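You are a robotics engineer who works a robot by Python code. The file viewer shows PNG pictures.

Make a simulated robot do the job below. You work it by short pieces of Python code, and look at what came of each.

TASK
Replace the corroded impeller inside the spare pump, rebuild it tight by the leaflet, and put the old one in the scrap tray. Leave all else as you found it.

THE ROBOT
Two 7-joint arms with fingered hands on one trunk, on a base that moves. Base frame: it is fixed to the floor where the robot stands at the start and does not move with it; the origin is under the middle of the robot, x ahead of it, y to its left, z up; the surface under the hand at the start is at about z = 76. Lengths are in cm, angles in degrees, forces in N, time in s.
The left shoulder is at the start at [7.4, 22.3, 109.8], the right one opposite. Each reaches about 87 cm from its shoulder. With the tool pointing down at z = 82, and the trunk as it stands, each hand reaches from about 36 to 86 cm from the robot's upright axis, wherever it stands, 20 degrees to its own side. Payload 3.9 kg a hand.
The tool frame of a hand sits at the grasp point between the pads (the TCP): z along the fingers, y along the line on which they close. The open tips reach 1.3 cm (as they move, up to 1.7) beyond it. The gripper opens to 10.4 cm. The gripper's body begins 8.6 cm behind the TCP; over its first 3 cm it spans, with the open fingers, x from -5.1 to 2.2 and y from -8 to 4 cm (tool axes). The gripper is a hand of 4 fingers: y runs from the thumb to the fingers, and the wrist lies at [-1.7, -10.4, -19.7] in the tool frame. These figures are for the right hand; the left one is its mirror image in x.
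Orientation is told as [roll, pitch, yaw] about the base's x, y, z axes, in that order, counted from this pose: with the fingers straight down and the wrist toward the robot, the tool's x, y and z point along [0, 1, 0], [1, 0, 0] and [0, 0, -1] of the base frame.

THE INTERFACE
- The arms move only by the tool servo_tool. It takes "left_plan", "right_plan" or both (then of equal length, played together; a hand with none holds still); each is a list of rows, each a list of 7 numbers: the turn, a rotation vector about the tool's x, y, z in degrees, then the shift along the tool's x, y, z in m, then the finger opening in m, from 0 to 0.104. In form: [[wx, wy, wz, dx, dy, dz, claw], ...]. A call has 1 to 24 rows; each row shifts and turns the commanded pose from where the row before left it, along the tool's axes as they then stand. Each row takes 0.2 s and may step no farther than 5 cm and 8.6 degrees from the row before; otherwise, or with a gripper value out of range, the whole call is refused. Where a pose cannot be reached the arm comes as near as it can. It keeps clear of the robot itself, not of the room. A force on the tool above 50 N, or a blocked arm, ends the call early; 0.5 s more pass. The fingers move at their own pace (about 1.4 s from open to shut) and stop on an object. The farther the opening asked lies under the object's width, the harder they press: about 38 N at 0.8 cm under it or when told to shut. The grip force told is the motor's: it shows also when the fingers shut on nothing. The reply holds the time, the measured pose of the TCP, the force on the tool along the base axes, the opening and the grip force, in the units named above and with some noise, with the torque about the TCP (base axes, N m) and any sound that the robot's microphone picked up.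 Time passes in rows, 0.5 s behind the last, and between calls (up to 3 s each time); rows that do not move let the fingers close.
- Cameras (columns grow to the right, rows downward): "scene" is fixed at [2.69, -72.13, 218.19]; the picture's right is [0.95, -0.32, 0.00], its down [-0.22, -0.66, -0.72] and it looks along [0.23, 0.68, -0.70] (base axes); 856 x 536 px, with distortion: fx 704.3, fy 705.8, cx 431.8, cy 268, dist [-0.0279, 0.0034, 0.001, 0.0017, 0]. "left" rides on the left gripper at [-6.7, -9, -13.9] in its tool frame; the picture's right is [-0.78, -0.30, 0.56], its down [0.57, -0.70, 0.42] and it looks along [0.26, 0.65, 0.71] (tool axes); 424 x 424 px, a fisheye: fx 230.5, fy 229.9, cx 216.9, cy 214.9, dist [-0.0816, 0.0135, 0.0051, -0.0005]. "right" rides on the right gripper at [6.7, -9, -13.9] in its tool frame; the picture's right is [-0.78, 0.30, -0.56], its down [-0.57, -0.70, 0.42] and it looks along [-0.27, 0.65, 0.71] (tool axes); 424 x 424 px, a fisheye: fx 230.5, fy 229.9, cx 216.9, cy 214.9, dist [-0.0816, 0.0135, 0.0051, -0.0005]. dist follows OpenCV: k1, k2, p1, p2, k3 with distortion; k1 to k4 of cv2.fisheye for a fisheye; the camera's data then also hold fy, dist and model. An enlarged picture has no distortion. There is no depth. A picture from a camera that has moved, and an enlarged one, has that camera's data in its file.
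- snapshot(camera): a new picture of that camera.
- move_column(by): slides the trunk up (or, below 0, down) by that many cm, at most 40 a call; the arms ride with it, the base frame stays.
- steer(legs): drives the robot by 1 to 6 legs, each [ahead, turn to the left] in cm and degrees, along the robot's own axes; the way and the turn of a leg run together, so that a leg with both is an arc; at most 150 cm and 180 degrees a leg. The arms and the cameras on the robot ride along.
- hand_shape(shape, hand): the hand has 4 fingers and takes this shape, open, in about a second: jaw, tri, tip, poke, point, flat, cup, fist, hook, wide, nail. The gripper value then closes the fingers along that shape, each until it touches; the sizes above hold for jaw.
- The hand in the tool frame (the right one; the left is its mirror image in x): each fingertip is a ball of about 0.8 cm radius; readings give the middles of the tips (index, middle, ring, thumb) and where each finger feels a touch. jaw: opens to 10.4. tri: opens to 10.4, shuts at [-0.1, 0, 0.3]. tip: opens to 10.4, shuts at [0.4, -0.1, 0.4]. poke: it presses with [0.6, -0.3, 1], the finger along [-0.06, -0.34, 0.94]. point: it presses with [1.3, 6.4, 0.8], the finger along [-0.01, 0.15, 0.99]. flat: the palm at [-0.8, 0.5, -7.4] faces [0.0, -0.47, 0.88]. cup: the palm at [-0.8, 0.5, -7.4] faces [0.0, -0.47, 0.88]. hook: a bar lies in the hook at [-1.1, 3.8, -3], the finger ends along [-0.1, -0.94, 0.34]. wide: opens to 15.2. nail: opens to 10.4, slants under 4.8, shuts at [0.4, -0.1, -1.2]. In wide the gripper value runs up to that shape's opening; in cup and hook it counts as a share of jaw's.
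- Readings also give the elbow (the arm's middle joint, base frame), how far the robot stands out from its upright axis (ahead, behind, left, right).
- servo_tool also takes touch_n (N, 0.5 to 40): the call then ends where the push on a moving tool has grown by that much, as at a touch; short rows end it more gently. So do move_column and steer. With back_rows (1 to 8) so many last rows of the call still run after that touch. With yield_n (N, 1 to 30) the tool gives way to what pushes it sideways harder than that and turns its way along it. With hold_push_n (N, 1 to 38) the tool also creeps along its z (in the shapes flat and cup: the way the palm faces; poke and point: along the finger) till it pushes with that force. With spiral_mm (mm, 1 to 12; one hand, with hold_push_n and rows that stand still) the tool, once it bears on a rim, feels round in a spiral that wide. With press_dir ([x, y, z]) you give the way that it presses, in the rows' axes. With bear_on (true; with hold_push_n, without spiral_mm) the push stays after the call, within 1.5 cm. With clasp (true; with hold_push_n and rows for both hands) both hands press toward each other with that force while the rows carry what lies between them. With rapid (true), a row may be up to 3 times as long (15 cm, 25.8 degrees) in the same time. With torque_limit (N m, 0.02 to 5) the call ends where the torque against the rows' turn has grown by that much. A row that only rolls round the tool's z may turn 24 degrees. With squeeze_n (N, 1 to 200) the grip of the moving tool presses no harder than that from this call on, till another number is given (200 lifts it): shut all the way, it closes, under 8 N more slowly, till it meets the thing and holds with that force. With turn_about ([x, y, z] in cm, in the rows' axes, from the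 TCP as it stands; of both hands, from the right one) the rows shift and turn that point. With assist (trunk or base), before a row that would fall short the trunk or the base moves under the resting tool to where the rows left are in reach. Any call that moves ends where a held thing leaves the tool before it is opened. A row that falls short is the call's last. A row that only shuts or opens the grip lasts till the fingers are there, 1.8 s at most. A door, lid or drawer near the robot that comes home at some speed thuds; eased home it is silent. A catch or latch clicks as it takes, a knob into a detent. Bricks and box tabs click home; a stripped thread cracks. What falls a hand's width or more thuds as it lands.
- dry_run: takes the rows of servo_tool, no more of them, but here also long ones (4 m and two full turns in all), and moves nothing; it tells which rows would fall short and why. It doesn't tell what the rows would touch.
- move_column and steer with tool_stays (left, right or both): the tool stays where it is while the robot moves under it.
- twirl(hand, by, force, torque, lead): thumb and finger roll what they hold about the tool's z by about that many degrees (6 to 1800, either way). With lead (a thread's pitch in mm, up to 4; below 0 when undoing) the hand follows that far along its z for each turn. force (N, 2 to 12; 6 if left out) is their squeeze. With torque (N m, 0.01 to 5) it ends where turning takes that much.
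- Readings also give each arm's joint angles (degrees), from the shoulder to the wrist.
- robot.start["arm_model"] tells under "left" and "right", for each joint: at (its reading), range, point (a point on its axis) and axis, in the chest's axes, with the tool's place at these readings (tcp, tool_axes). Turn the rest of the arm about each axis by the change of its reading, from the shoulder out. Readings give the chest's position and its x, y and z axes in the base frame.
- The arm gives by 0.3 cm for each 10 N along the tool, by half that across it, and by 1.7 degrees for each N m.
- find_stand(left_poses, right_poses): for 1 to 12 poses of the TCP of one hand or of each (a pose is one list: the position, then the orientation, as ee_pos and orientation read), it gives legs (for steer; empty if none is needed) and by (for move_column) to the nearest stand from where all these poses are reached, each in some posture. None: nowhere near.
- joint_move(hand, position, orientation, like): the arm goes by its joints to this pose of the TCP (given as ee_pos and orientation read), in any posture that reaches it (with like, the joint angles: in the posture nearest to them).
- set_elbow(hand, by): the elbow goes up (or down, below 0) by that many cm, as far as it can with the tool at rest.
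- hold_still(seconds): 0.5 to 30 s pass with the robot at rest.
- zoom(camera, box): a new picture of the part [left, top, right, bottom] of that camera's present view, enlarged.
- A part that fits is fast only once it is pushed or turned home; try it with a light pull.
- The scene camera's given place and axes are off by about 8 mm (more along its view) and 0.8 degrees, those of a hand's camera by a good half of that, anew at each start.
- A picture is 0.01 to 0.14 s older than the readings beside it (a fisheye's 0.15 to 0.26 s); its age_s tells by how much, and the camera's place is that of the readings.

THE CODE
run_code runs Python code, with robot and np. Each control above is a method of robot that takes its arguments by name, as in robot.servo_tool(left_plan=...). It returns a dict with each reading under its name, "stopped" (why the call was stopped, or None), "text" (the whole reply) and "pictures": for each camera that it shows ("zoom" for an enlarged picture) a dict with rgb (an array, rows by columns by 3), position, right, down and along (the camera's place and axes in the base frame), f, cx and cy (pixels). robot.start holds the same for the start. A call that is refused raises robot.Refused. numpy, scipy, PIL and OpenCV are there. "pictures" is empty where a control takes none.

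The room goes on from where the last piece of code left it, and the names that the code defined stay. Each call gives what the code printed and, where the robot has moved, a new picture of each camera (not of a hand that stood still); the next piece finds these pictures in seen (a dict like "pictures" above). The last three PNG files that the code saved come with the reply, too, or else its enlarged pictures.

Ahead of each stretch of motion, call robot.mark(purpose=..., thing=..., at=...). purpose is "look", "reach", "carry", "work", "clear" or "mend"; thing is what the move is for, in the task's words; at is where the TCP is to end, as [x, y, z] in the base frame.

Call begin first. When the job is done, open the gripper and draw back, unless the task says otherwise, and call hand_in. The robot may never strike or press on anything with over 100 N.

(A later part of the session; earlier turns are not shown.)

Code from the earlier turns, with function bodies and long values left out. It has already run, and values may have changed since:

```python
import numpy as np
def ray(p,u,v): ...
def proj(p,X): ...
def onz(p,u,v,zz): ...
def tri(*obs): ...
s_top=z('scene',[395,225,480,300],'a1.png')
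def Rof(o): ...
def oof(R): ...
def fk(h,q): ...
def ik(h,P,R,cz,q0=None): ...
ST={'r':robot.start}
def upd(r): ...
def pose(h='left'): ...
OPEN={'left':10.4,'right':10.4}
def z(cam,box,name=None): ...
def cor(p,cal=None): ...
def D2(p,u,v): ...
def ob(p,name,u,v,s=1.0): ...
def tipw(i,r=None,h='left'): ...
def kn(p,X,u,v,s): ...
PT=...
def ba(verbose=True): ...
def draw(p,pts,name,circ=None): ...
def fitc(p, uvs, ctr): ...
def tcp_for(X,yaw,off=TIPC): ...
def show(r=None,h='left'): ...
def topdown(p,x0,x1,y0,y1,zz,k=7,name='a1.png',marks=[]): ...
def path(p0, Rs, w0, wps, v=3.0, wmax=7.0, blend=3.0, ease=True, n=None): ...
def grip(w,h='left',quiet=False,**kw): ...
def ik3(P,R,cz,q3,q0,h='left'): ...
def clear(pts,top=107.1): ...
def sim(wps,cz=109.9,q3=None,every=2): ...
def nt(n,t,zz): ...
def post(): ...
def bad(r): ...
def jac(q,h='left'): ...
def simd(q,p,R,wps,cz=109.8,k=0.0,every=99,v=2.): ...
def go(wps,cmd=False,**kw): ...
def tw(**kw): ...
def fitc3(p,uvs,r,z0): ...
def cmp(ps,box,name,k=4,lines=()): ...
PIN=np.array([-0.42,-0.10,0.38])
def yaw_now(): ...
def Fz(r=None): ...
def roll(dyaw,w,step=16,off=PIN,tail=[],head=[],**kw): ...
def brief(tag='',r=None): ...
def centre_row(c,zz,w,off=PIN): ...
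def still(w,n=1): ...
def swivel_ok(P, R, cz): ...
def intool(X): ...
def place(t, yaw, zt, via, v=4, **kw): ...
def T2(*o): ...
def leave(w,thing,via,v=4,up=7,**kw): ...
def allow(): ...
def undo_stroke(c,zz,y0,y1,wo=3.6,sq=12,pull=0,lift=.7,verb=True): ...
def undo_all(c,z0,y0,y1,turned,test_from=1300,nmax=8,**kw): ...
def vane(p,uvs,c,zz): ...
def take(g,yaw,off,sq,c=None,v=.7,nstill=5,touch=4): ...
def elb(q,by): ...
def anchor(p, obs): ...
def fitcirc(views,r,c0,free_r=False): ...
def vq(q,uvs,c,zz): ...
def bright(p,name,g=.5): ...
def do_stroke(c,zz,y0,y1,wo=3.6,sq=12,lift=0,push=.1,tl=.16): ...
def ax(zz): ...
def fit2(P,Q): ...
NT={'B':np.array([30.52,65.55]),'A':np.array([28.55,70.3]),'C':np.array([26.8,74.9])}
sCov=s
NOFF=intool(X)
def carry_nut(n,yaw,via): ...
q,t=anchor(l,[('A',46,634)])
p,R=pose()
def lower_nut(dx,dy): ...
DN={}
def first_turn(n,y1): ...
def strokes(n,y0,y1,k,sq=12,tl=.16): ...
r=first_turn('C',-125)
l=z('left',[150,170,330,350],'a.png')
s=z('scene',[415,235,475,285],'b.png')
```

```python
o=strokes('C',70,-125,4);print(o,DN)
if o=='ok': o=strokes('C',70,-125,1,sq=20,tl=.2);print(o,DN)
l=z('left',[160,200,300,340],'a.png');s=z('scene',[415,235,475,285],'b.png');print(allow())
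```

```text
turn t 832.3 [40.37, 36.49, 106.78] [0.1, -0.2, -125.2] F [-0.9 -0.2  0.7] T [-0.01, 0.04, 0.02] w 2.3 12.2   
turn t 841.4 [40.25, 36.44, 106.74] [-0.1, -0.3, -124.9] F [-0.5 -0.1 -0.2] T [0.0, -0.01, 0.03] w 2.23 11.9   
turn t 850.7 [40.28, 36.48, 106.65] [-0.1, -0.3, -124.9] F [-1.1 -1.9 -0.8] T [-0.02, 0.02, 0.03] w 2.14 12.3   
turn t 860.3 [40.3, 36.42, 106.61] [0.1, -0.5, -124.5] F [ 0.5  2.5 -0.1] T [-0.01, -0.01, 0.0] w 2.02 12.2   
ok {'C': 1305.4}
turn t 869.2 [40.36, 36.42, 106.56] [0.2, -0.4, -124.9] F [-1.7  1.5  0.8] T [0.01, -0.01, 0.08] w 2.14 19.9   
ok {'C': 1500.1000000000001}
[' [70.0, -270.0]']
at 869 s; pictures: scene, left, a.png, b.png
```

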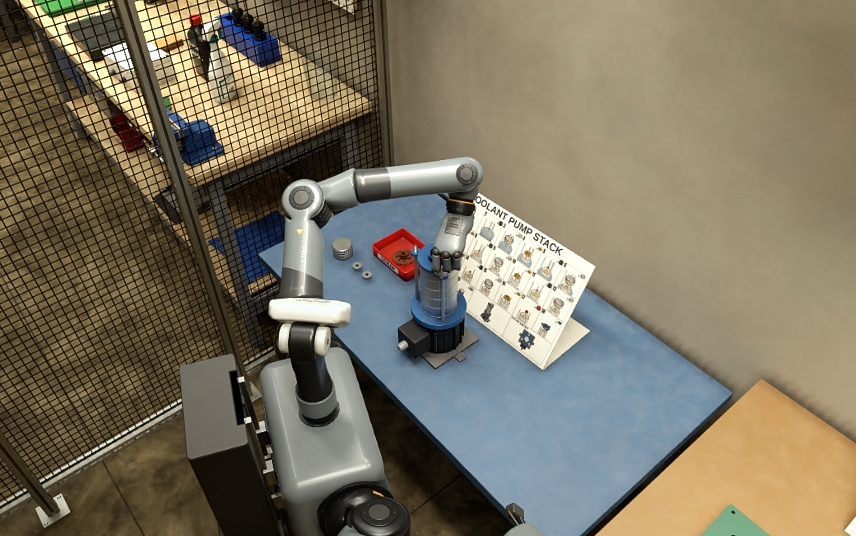

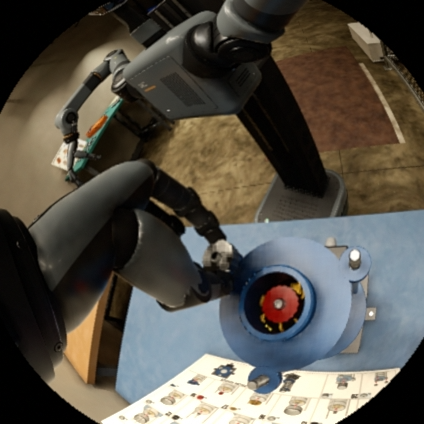

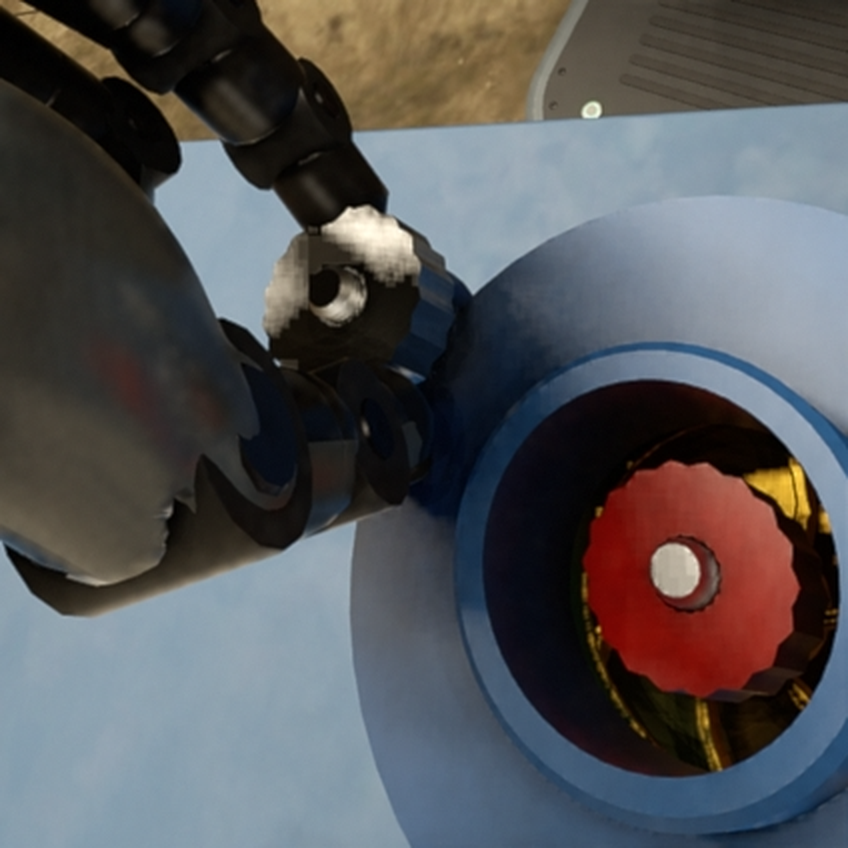

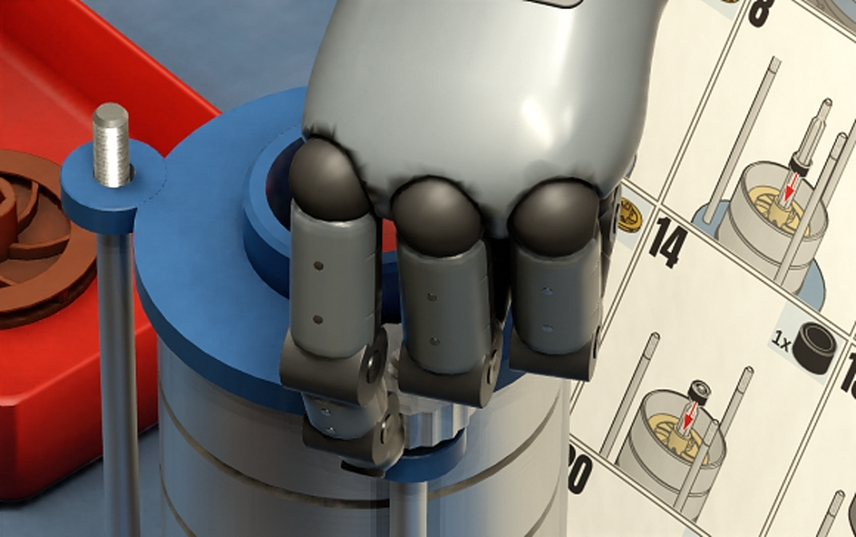

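```python
ya=yaw_now()
r=roll(-48,0,step=4,torque_limit=.27,squeeze_n=32);brief('tighten');DN['C']+=ya-yaw_now();print(ya-yaw_now(),r['left_fingertips'],r['left_touch'],allow());post()
l=z('left',[160,200,300,340],'a.png');s=z('scene',[415,235,475,285],'b.png')
```

```text
tighten t 872.1 [40.03, 36.43, 106.5] [0.2, -0.2, -172.7] F [0.  2.6 0.3] T [0.06, 0.0, 0.1] w 1.77 32.1   
47.79999999999998 [[-0.79, 1.71, 0.39], [1.1, -0.19, -5.76], [3.03, -0.43, -6.46], [0.07, -1.85, 0.37]] [[-0.81, 1.28, 0.38], None, None, [-0.04, -1.32, 0.29]] [' [20.0, -130.0]']
   q [-28.0, 139.4, 34.0, 95.4, 152.7, -115.2, -148.7] el [16.13, 40.52, 130.36] chest 110.05
at 872 s; pictures: scene, left, a.png, b.png
```

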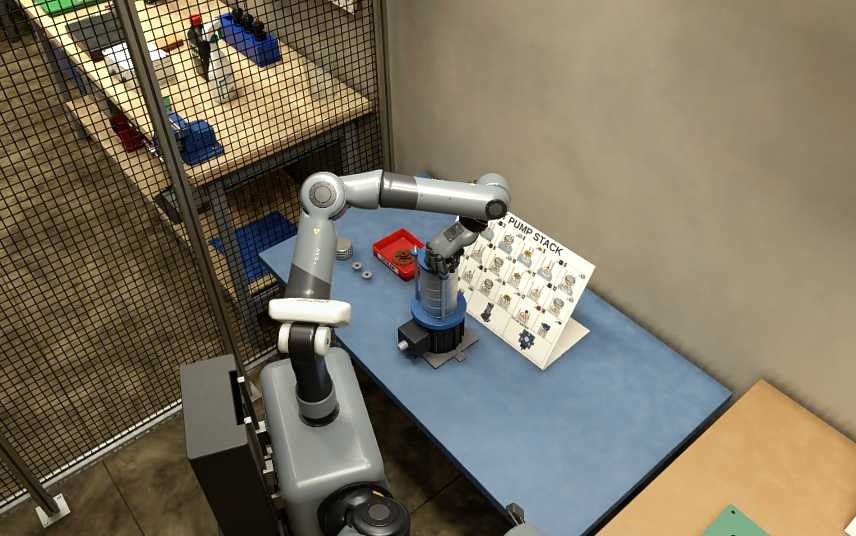

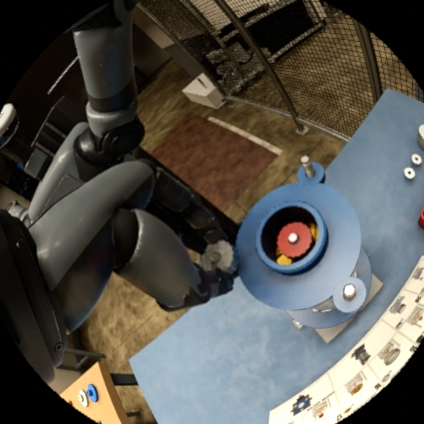

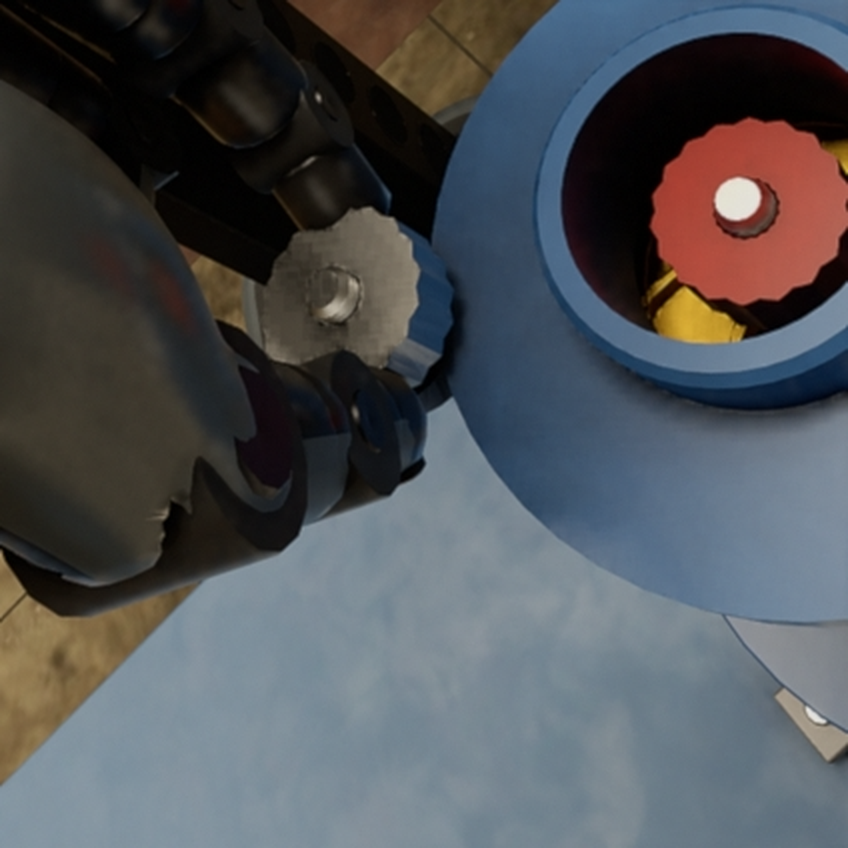

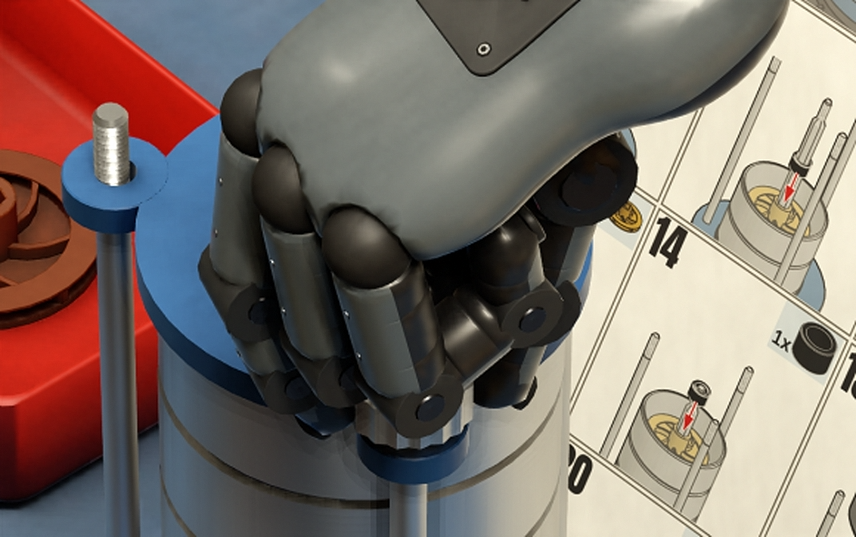

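```python
l=z('left',[220,150,380,320],'a.png');s=z('scene',[405,220,485,290],'b.png');cmp([sCov,s],[130,130,600,500],'c.png',k=2,lines=[213,283,415,459])
```

```text
at 872 s; pictures: a.png, b.png, c.png
```

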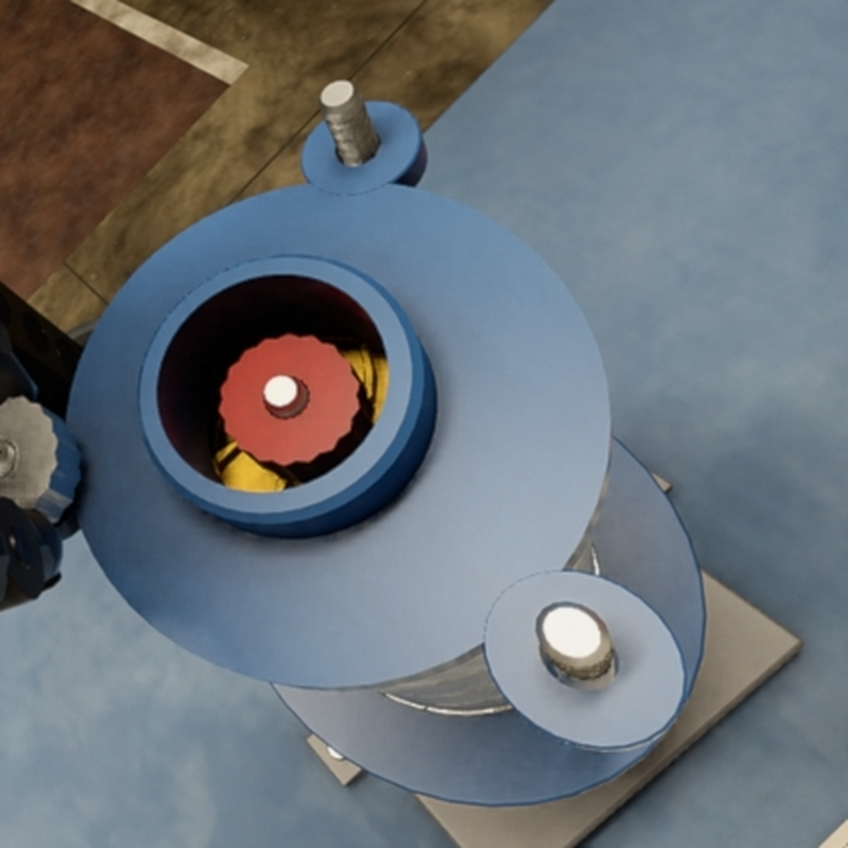

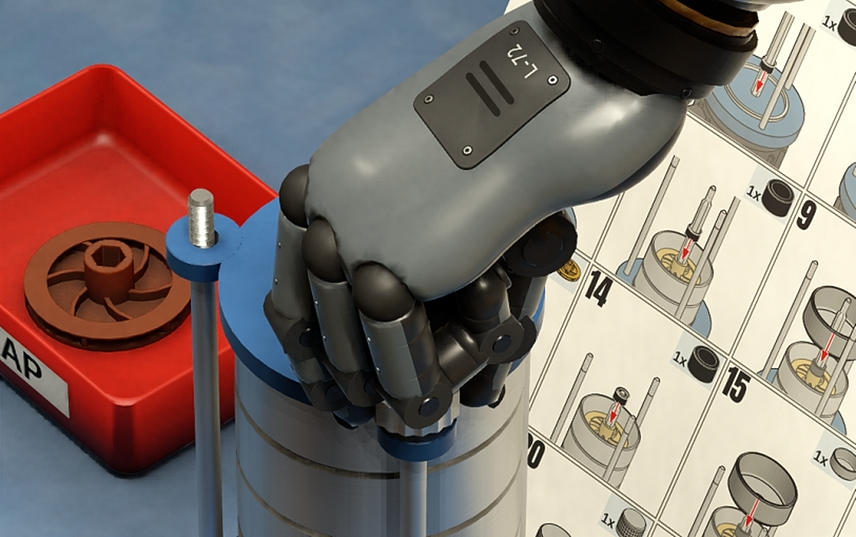

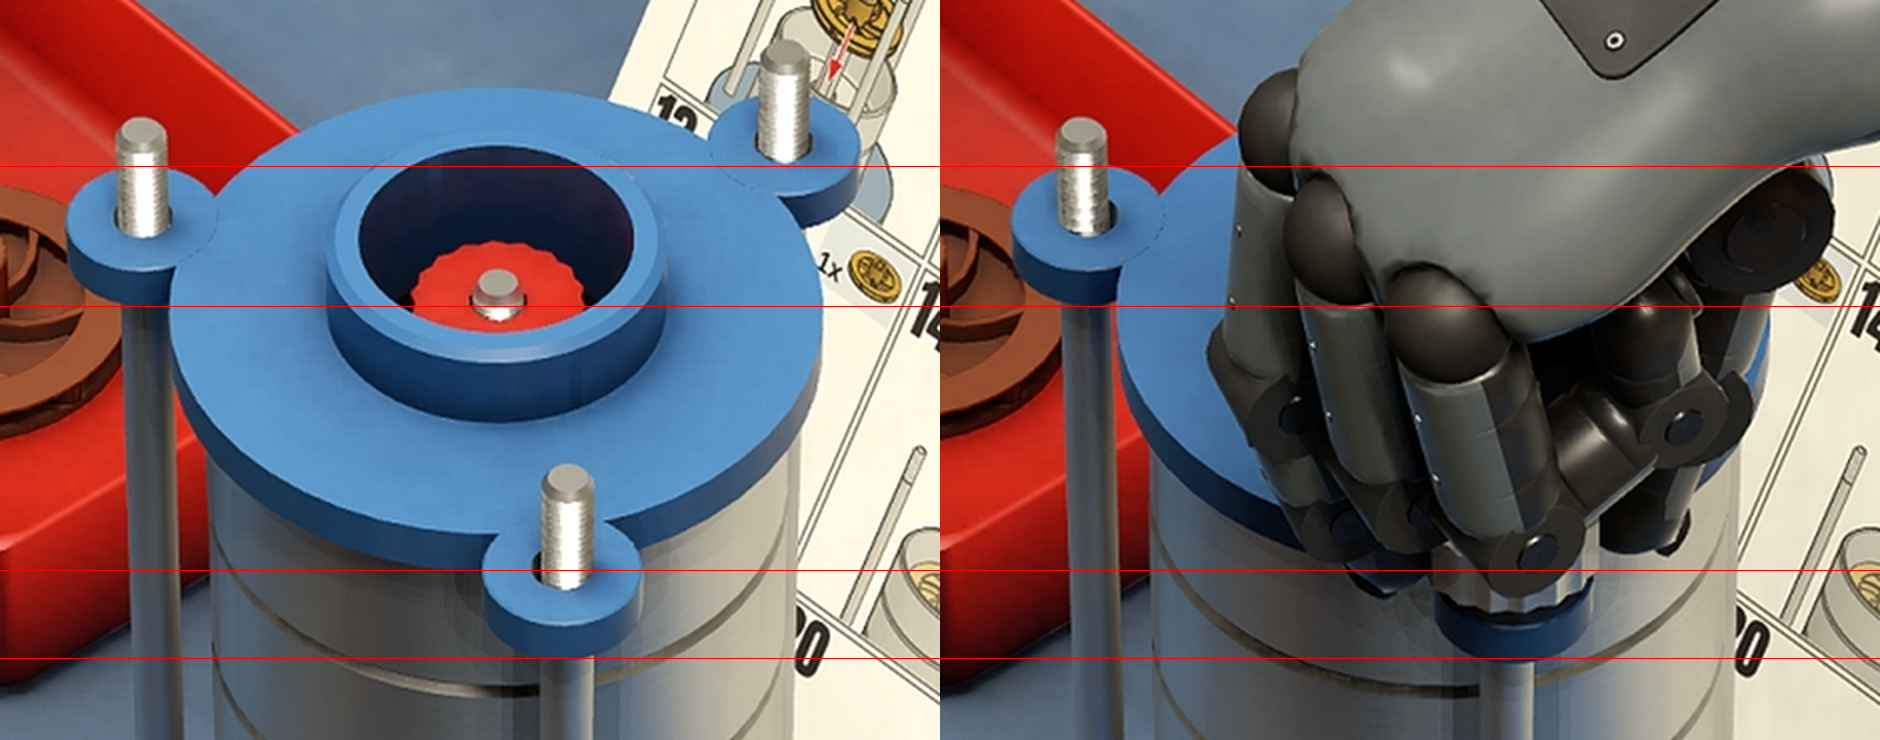

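```python
def stud(n,zz,yaw): return (tcp_for(np.r_[PT[n][:2],zz],yaw,PIN),yaw,None)
p,R=pose();g=tcp_for(np.r_[NT['A'],77.12],45,PIN)
wps=[stud('C',107.0,-160),stud('C',108,-100),stud('C',111.5,-35),(np.array([34,52,111.5]),5,None),(np.array([29.5,65,97.]),35,4.0),(g+[0,0,8],45,4.0),(g+[0,0,2.6],45,4.0)]
rows=path(p,R,3.6,wps,6,13,3,False);print(len(rows))
print(robot.dry_run(left_plan=rows[:24])['text'])
```

```text
21
every row is in reach
left fingertips at the last pose, as now bent (base frame): [[30.1, 71.3, 79.9], [27.4, 71.3, 86.0], [26.0, 72.5, 86.7], [27.1, 69.4, 80.0]]
at 872 s; pictures: scene
```

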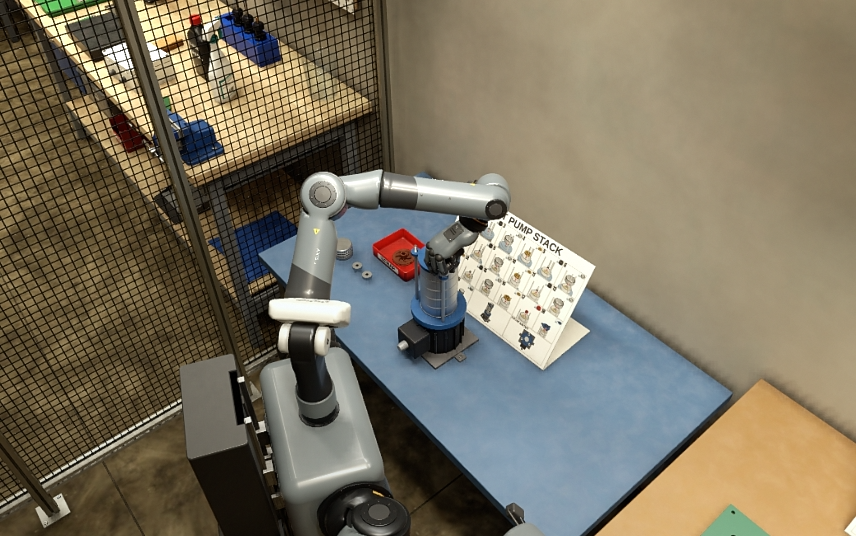

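```python
def release_to(wps,thing,at,w=3.6,frm='thumb nut'):
    p,R=pose();robot.mark(purpose='clear',thing=frm,at=(p+[0,0,5]).tolist())
    upd(robot.servo_tool(left_plan=still(w,2)));OPEN['left']=w
    robot.mark(purpose='reach',thing=thing,at=[float(x) for x in at])
    r=go(wps,v=4,wmax=8.2,blend=3,quiet=True);brief('hover');post();return r
r=release_to(wps,'thumb nut',g)
l=z('left',[160,200,300,340],'a.png');s=z('scene',[405,220,485,290],'b.png');cmp([sCov,s],[130,130,600,500],'c.png',k=2,lines=[174,213,283,415,459])
```

```text
hover t 881.5 [28.31, 70.75, 80.47] [0.0, 0.0, 45.0] F [0.6 0.  1.1] T [0.01, 0.01, -0.01] w 3.9 0.1   
   q [-34.6, 42.7, 43.5, 107.3, 43.4, -66.4, 20.7] el [-6.57, 42.4, 93.41] chest 110.11
at 881 s; pictures: scene, left, a.png, b.png, c.png
```

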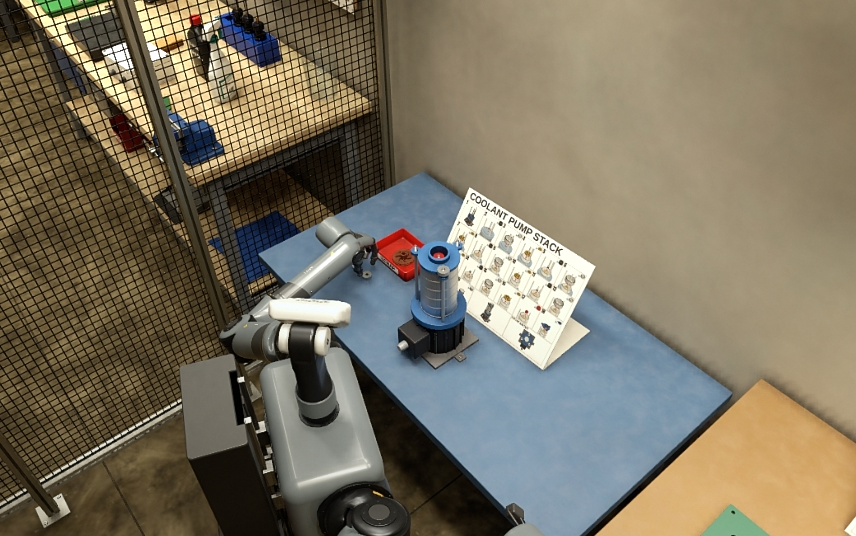

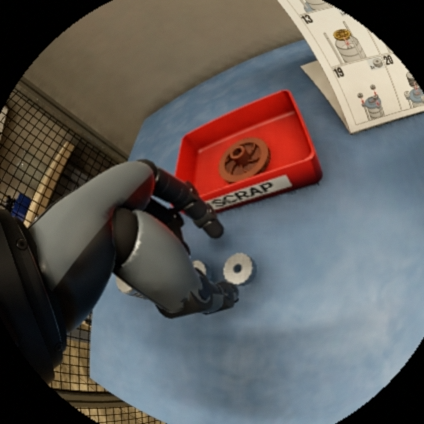

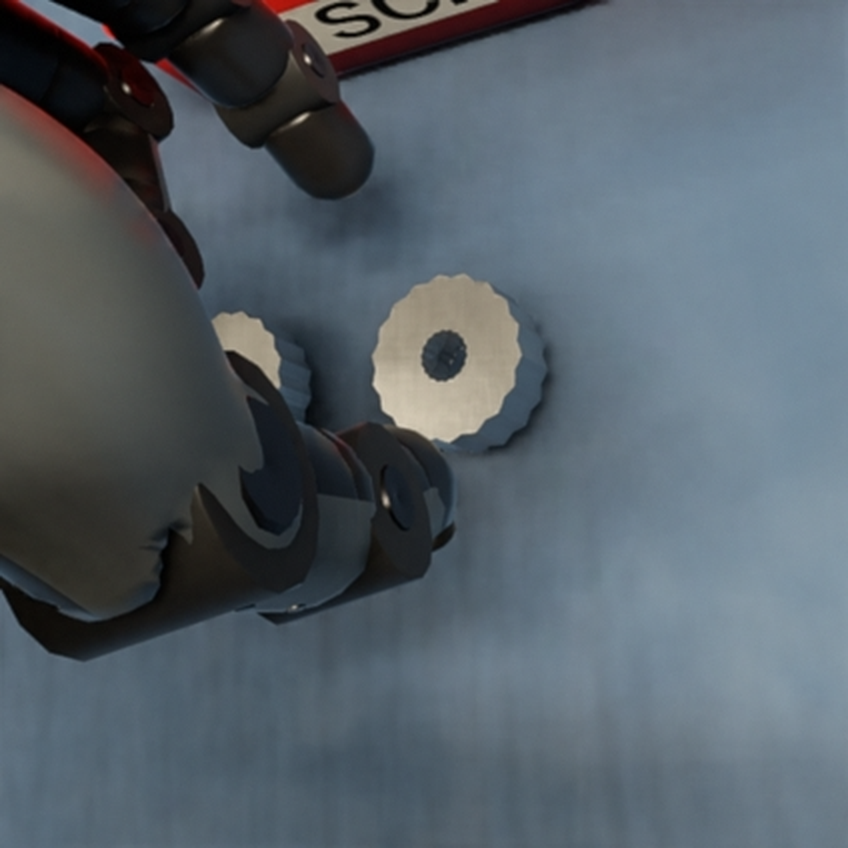

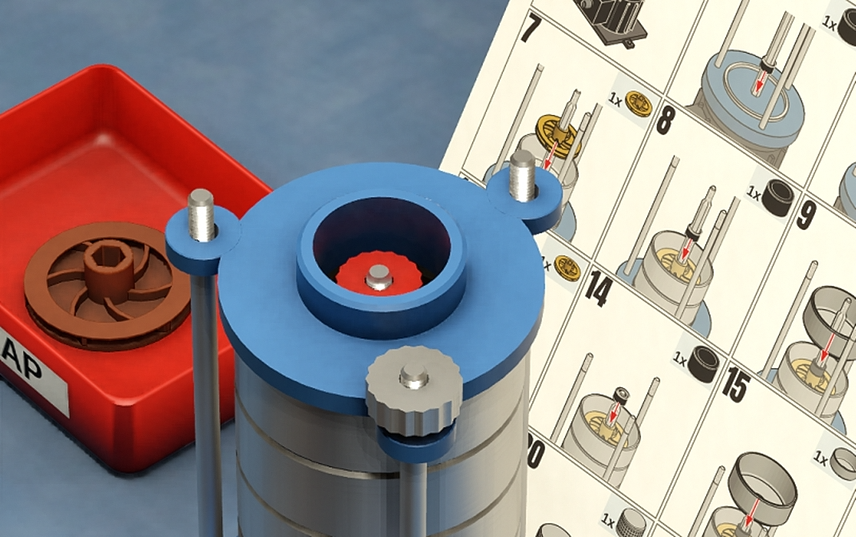

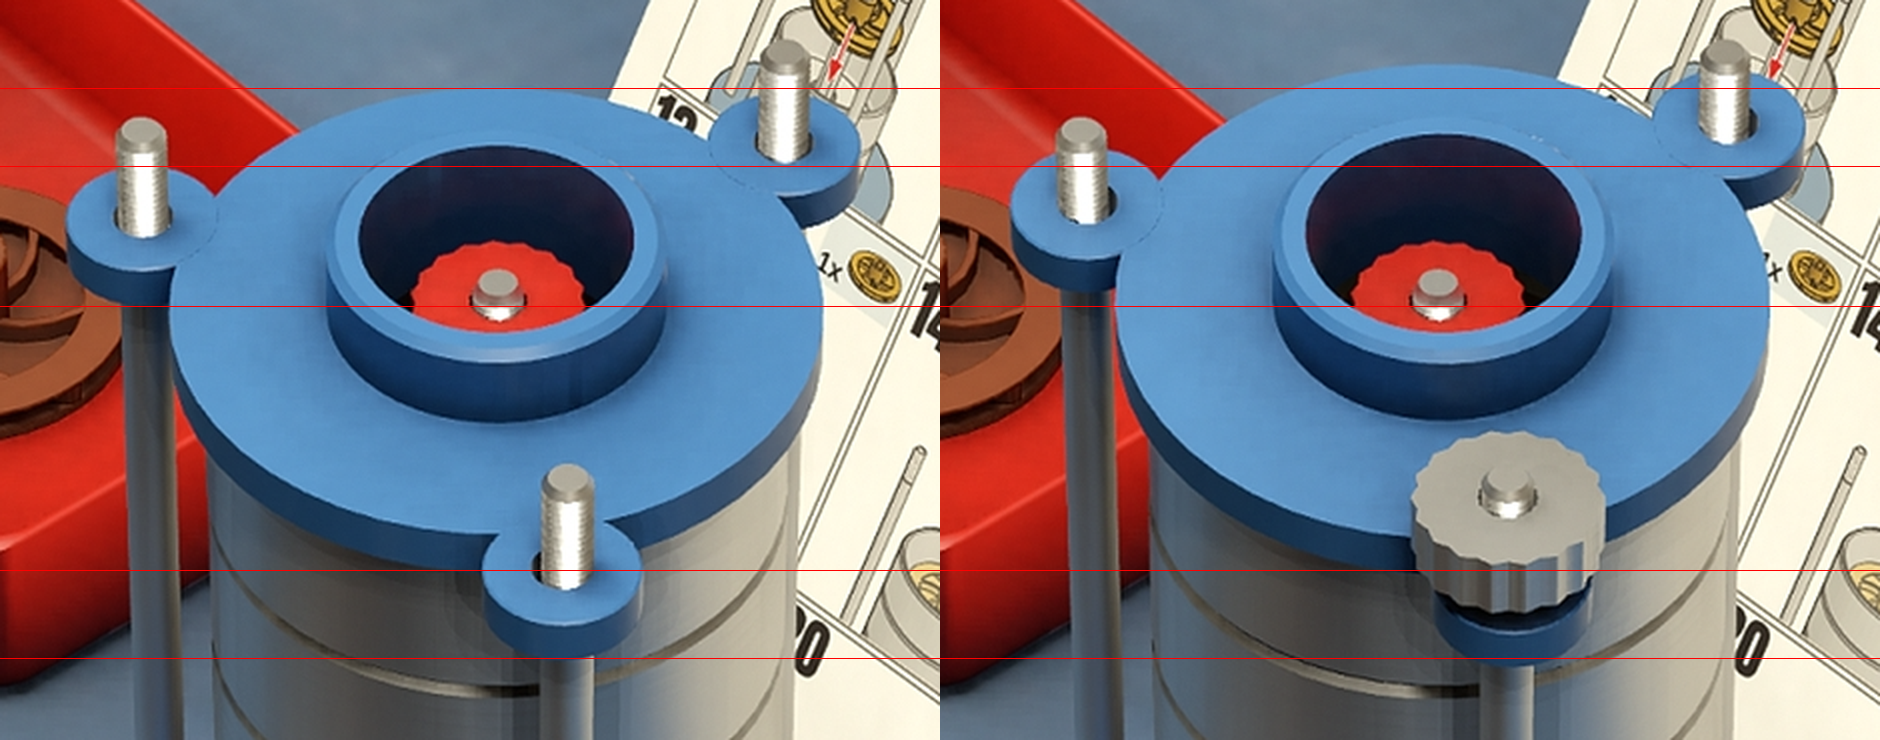

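```python
lA=l
s2_=z('scene',[395,225,480,300])
cmp([s_top,s2_],[380,250,560,430],'a.png',k=5,lines=[300,330,360,390])
cmp([s_top,s2_],[180,60,680,460],'b.png',k=2)
```

```text
at 881 s; pictures: a.png, b.png
```

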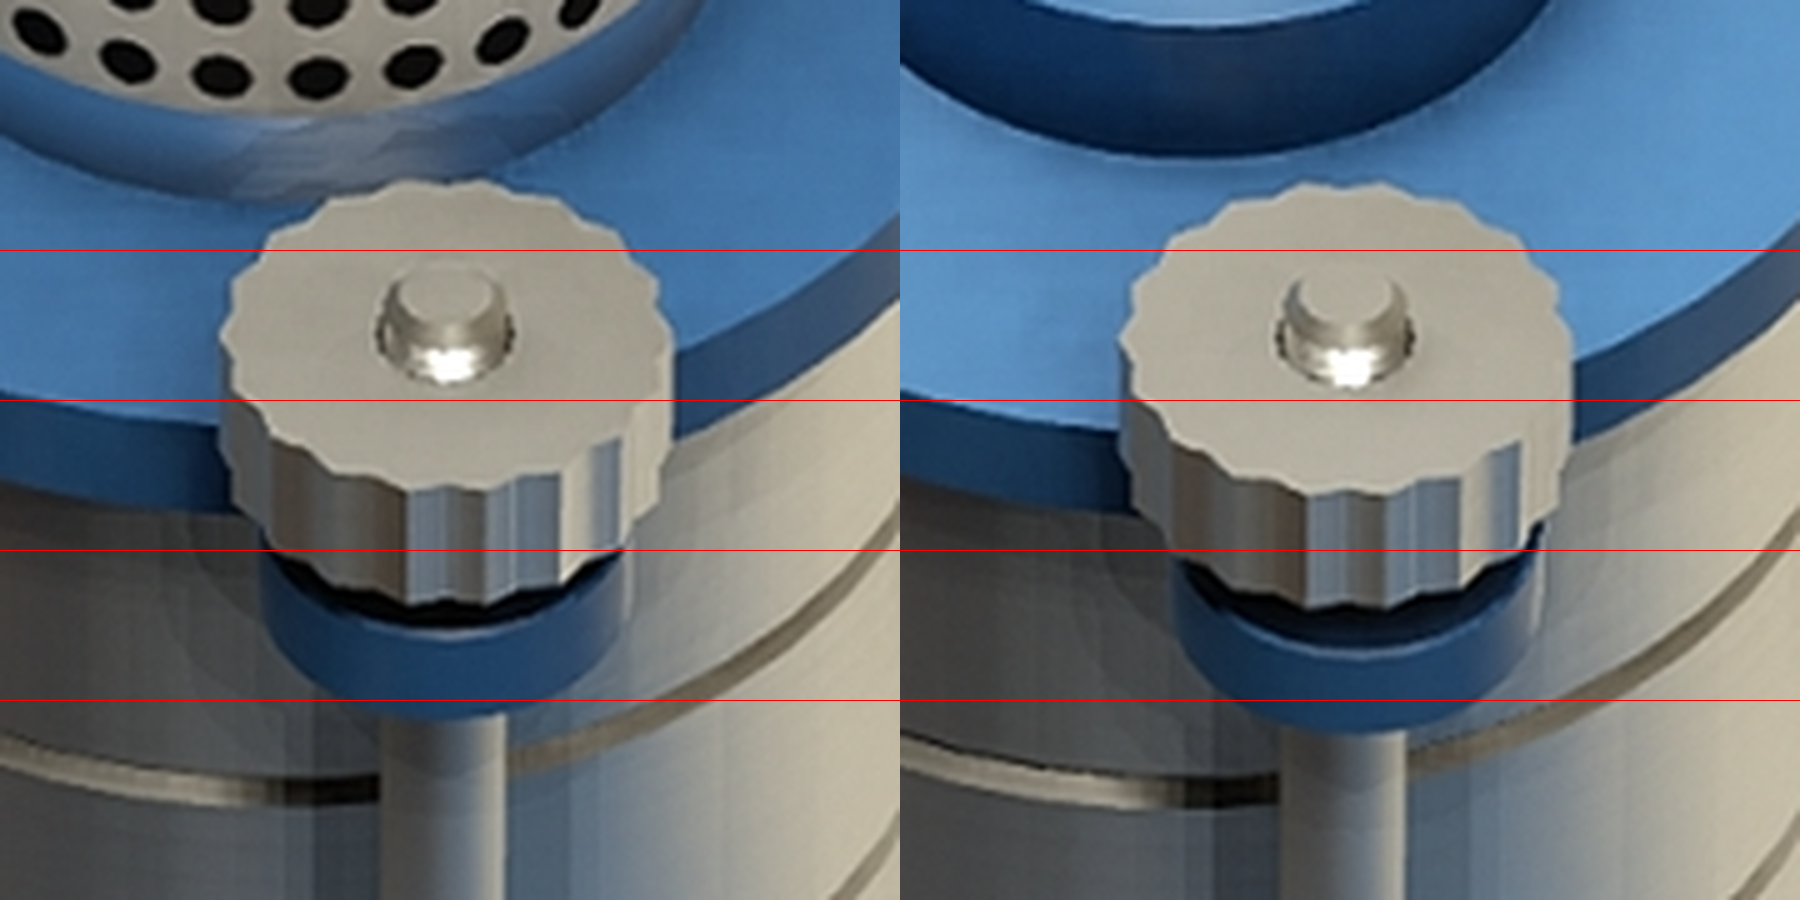

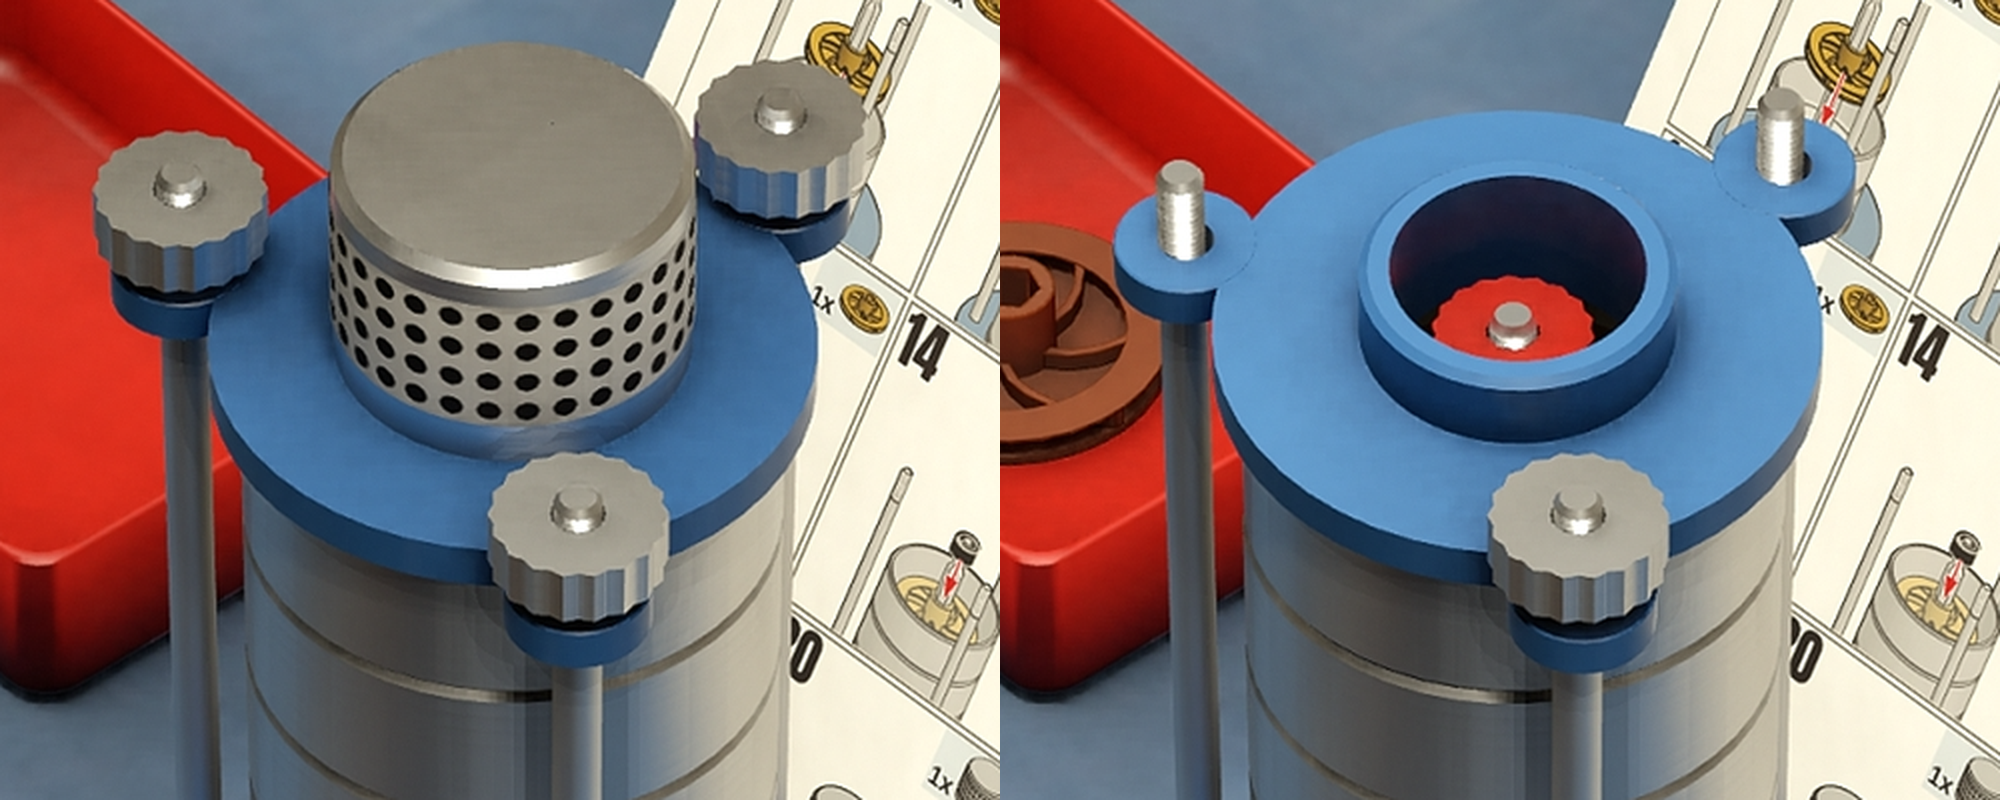

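```python
def pick_nut(l,u,v,n):
    X=onz(cor(l),*D2(l,u,v),77.68);print(X,NT[n])
    if np.linalg.norm(X[:2]-NT[n])>.5: return False
    g=tcp_for(np.r_[X[:2],77.12],45,PIN)
    return take(g,45,PIN,12,nstill=3)
print(pick_nut(lA,444,355,'A'))
l=z('left',[160,200,300,340],'a.png')
```

```text
[28.52 70.24 77.68] [28.55 70.3 ]
down t 883.0 [28.53, 70.74, 77.38] [0.0, 0.0, 45.0] F [-0.6 -0.4 -0.3] T [0.04, -0.02, -0.02] w 3.9 0.0   
    [[-0.9, 2.61, 0.39], [1.11, -0.48, -4.61], [2.97, -0.72, -5.43], [0.02, -2.94, 0.25]] [[-1.36, 2.81, 1.29], None, None, None]
grip t 884.3 [28.14, 70.58, 77.41] [0.1, 0.0, 45.0] F [0.2  0.02 0.24] T [-0.02, -0.02, -0.02] w 2.36 11.9   
    [[-0.84, 1.72, 0.38], [1.02, -0.39, -4.94], [3.09, -0.69, -5.8], [0.07, -2.02, 0.23]] [[-0.72, 1.21, 0.35], None, None, [0.03, -1.33, 0.24]]
True
at 884 s; pictures: scene, left, a.png
```

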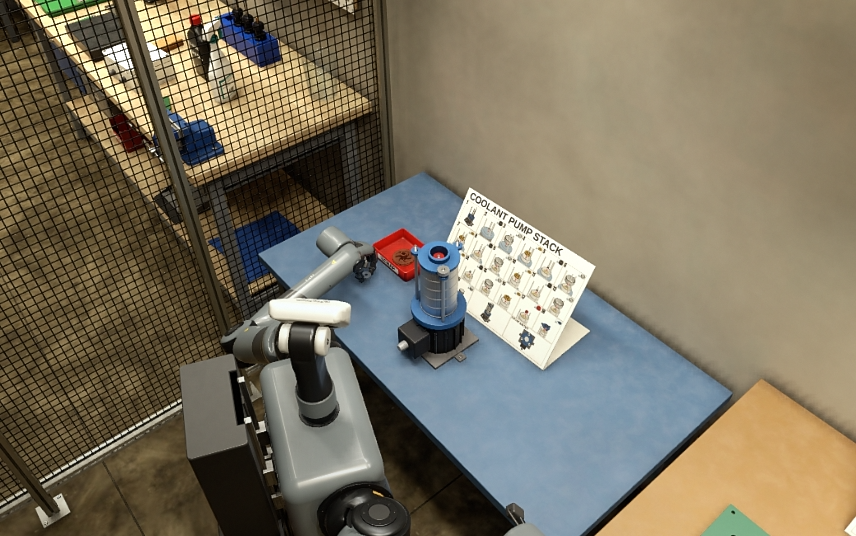

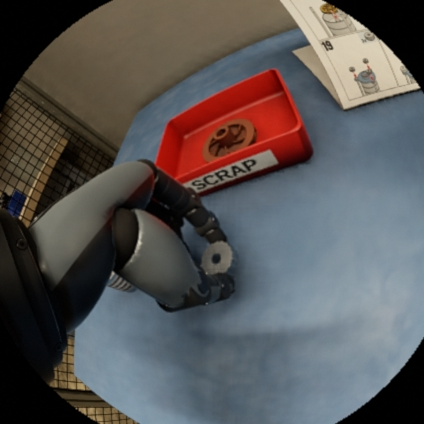

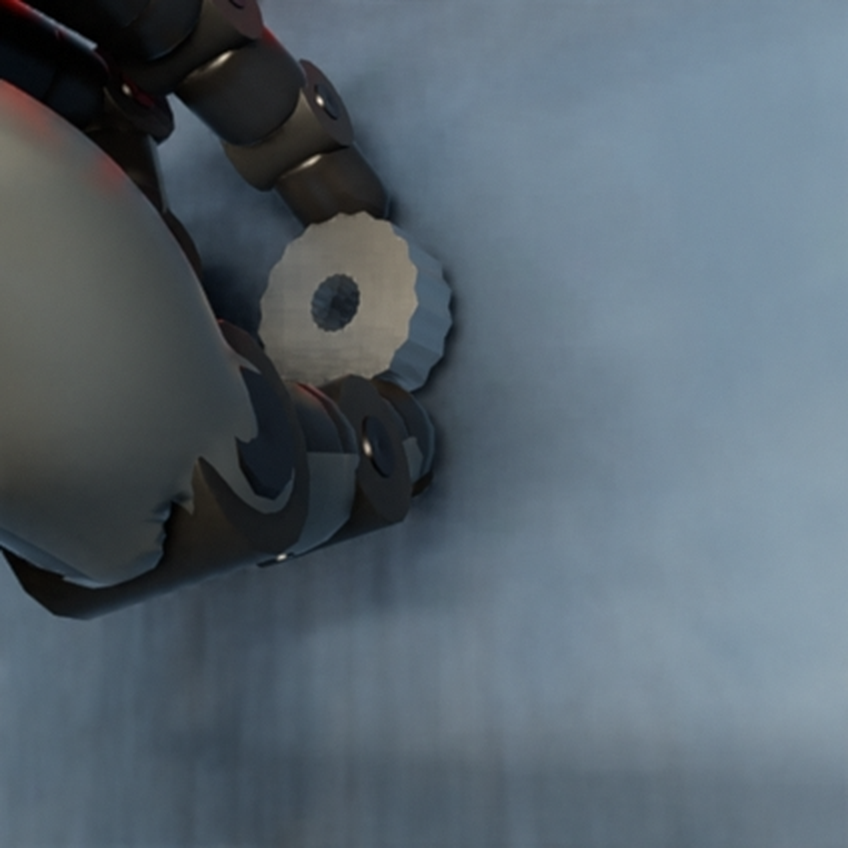

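```python
X=onz(cor(l),*D2(l,335,302),77.68);NOFF=intool(X);print(NOFF)
r=carry_nut('A',12,[(np.array([29,63,98.]),35,None),(np.array([32,54,112.]),22,None)])
l=z('left',[170,130,370,330],'a.png');s=z('scene',[390,222,450,272],'b.png')
```

```text
[-0.33 -0.08 -0.27]
hover t 888.0 [36.18, 46.34, 108.99] [0.0, -0.2, 12.1] F [ 0.2  1.3 -1. ] T [0.01, 0.0, -0.01] w 2.19 12.0   
   q [-33.8, 72.1, 71.0, 134.4, 86.7, -94.7, 31.1] el [-1.23, 50.19, 106.22] chest 110.12
[ 36.23  46.5  108.9 ] [[-0.81, 1.59, 0.4], [1.21, -0.18, -5.7], [2.96, -0.52, -6.44], [0.01, -2.02, 0.28]]
at 888 s; pictures: scene, left, a.png, b.png
```

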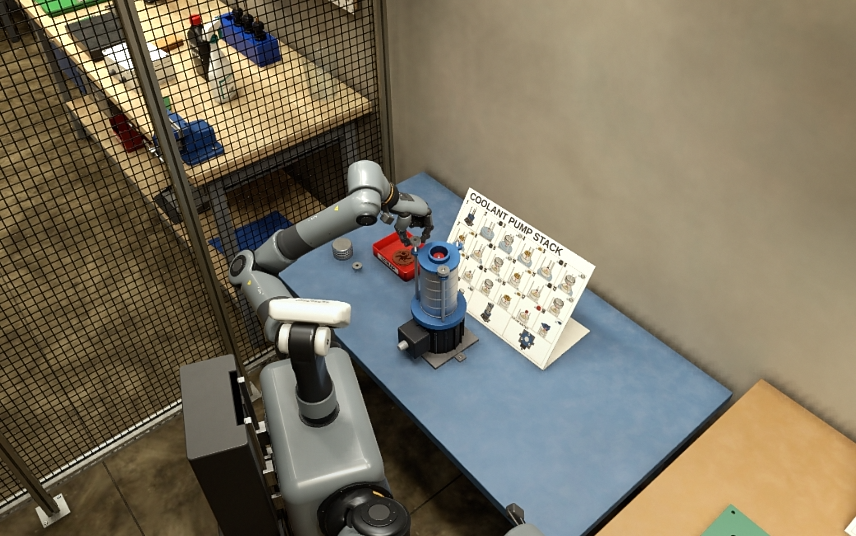

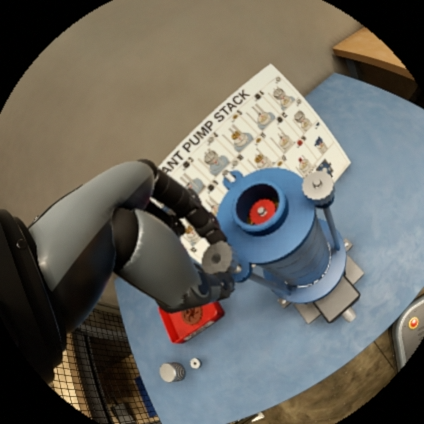

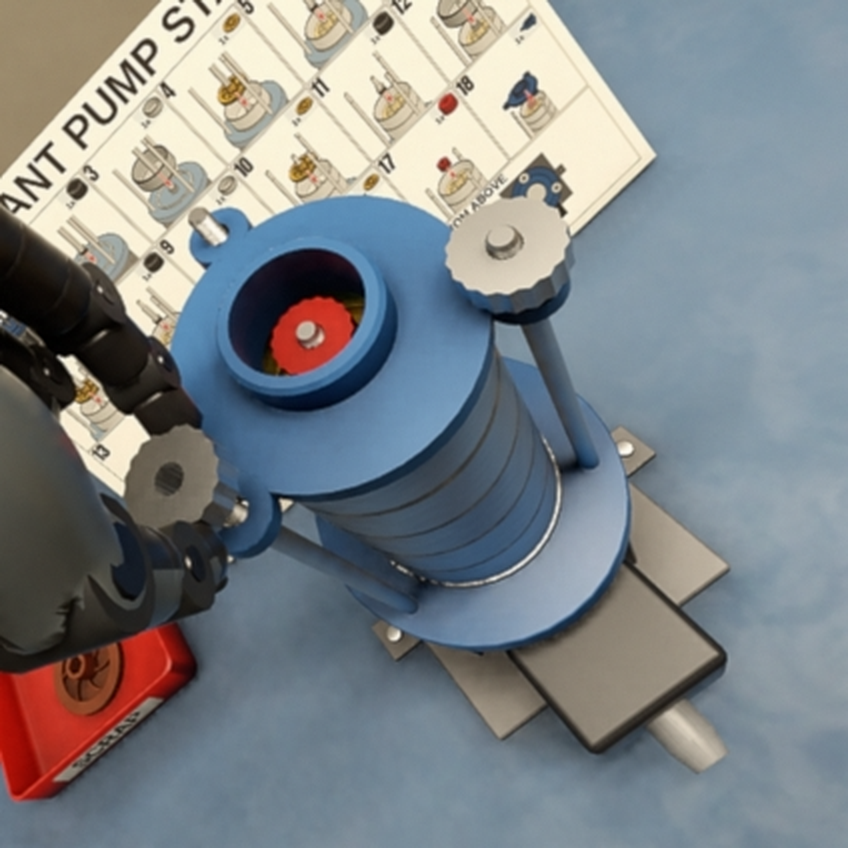

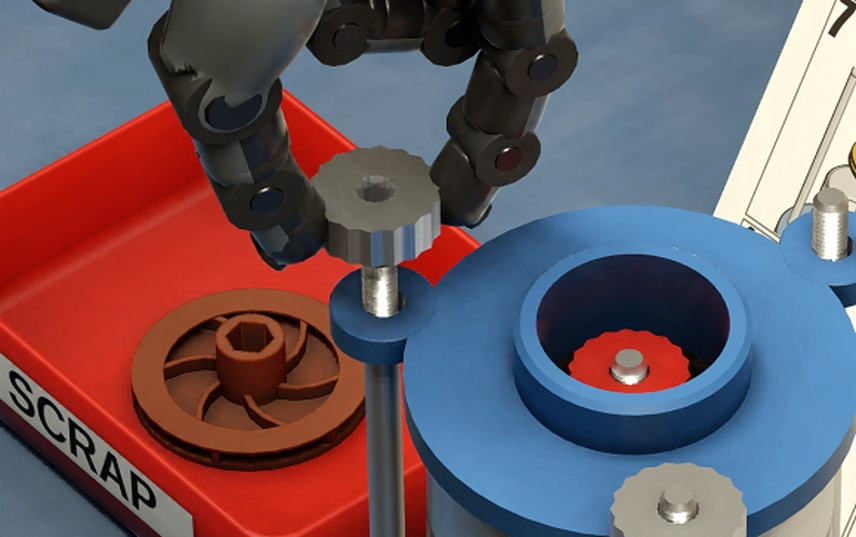

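```python
q,t=anchor(l,[('C',501,239),('S',305,330),('B',197,215)]);print(t)
X=tri((q,*D2(l,169,479)),(cor(s),375,187));print(X);p,R=pose();print('by grip',p+R@NOFF,PT['A'])
print(proj(cor(s),PT['A']-[0,0,1.5]),proj(cor(s),PT['S']))
d=PT['A'][:2]-X[0][:2];print(d)
if np.linalg.norm(d)<.35 and max(X[1])<.07:
    r=lower_nut(*d)
    l=z('left',[160,200,300,340],'a.png');s=z('scene',[390,222,450,272],'b.png')
```

```text
[-0.1   0.08 -0.11]
(array([ 36.17,  46.11, 109.02]), [0.05, 0.05])
by grip [ 36.17  45.99 109.26] [ 36.22  46.16 107.04]
[[379.24 304.97]] [[628.   359.19]]
[0.05 0.05]
t 891.0 pos [36.11, 46.35, 107.05] ori [0.2, 0.2, 12.1] F [0.1, 1.1, 1.4] T [0.01, -0.02, 0.01] w 2.07 gf 12.2 stop stopped in row 13 (left hand): the force on the tool changed by as much as was asked; the commanded pose now lies on the row's line, as far along as the tool got
   > left_touch: [[-0.74, 1.2, 0.35], -, -, [-0.04, -1.4, 0.18]]
   > stopped in row 13 (left hand): the force on the tool changed by as much as was asked; the commanded pose now lies on the row's line, as far along as the tool got
down t 891.0 [36.11, 46.35, 107.05] [0.2, 0.2, 12.1] F [0.1 1.1 1.4] T [0.01, -0.02, 0.01] w 2.07 12.2  stopped in row 13 (left hand): the force on the tool changed by as much as was asked; the commanded pose now lies on the row's line, as far along as the tool got 
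[[-0.81, 1.59, 0.4], [1.21, -0.18, -5.7], [3.02, -0.43, -6.37], [0.13, -1.95, 0.25]]
at 891 s; pictures: scene, left, a.png, b.png
```

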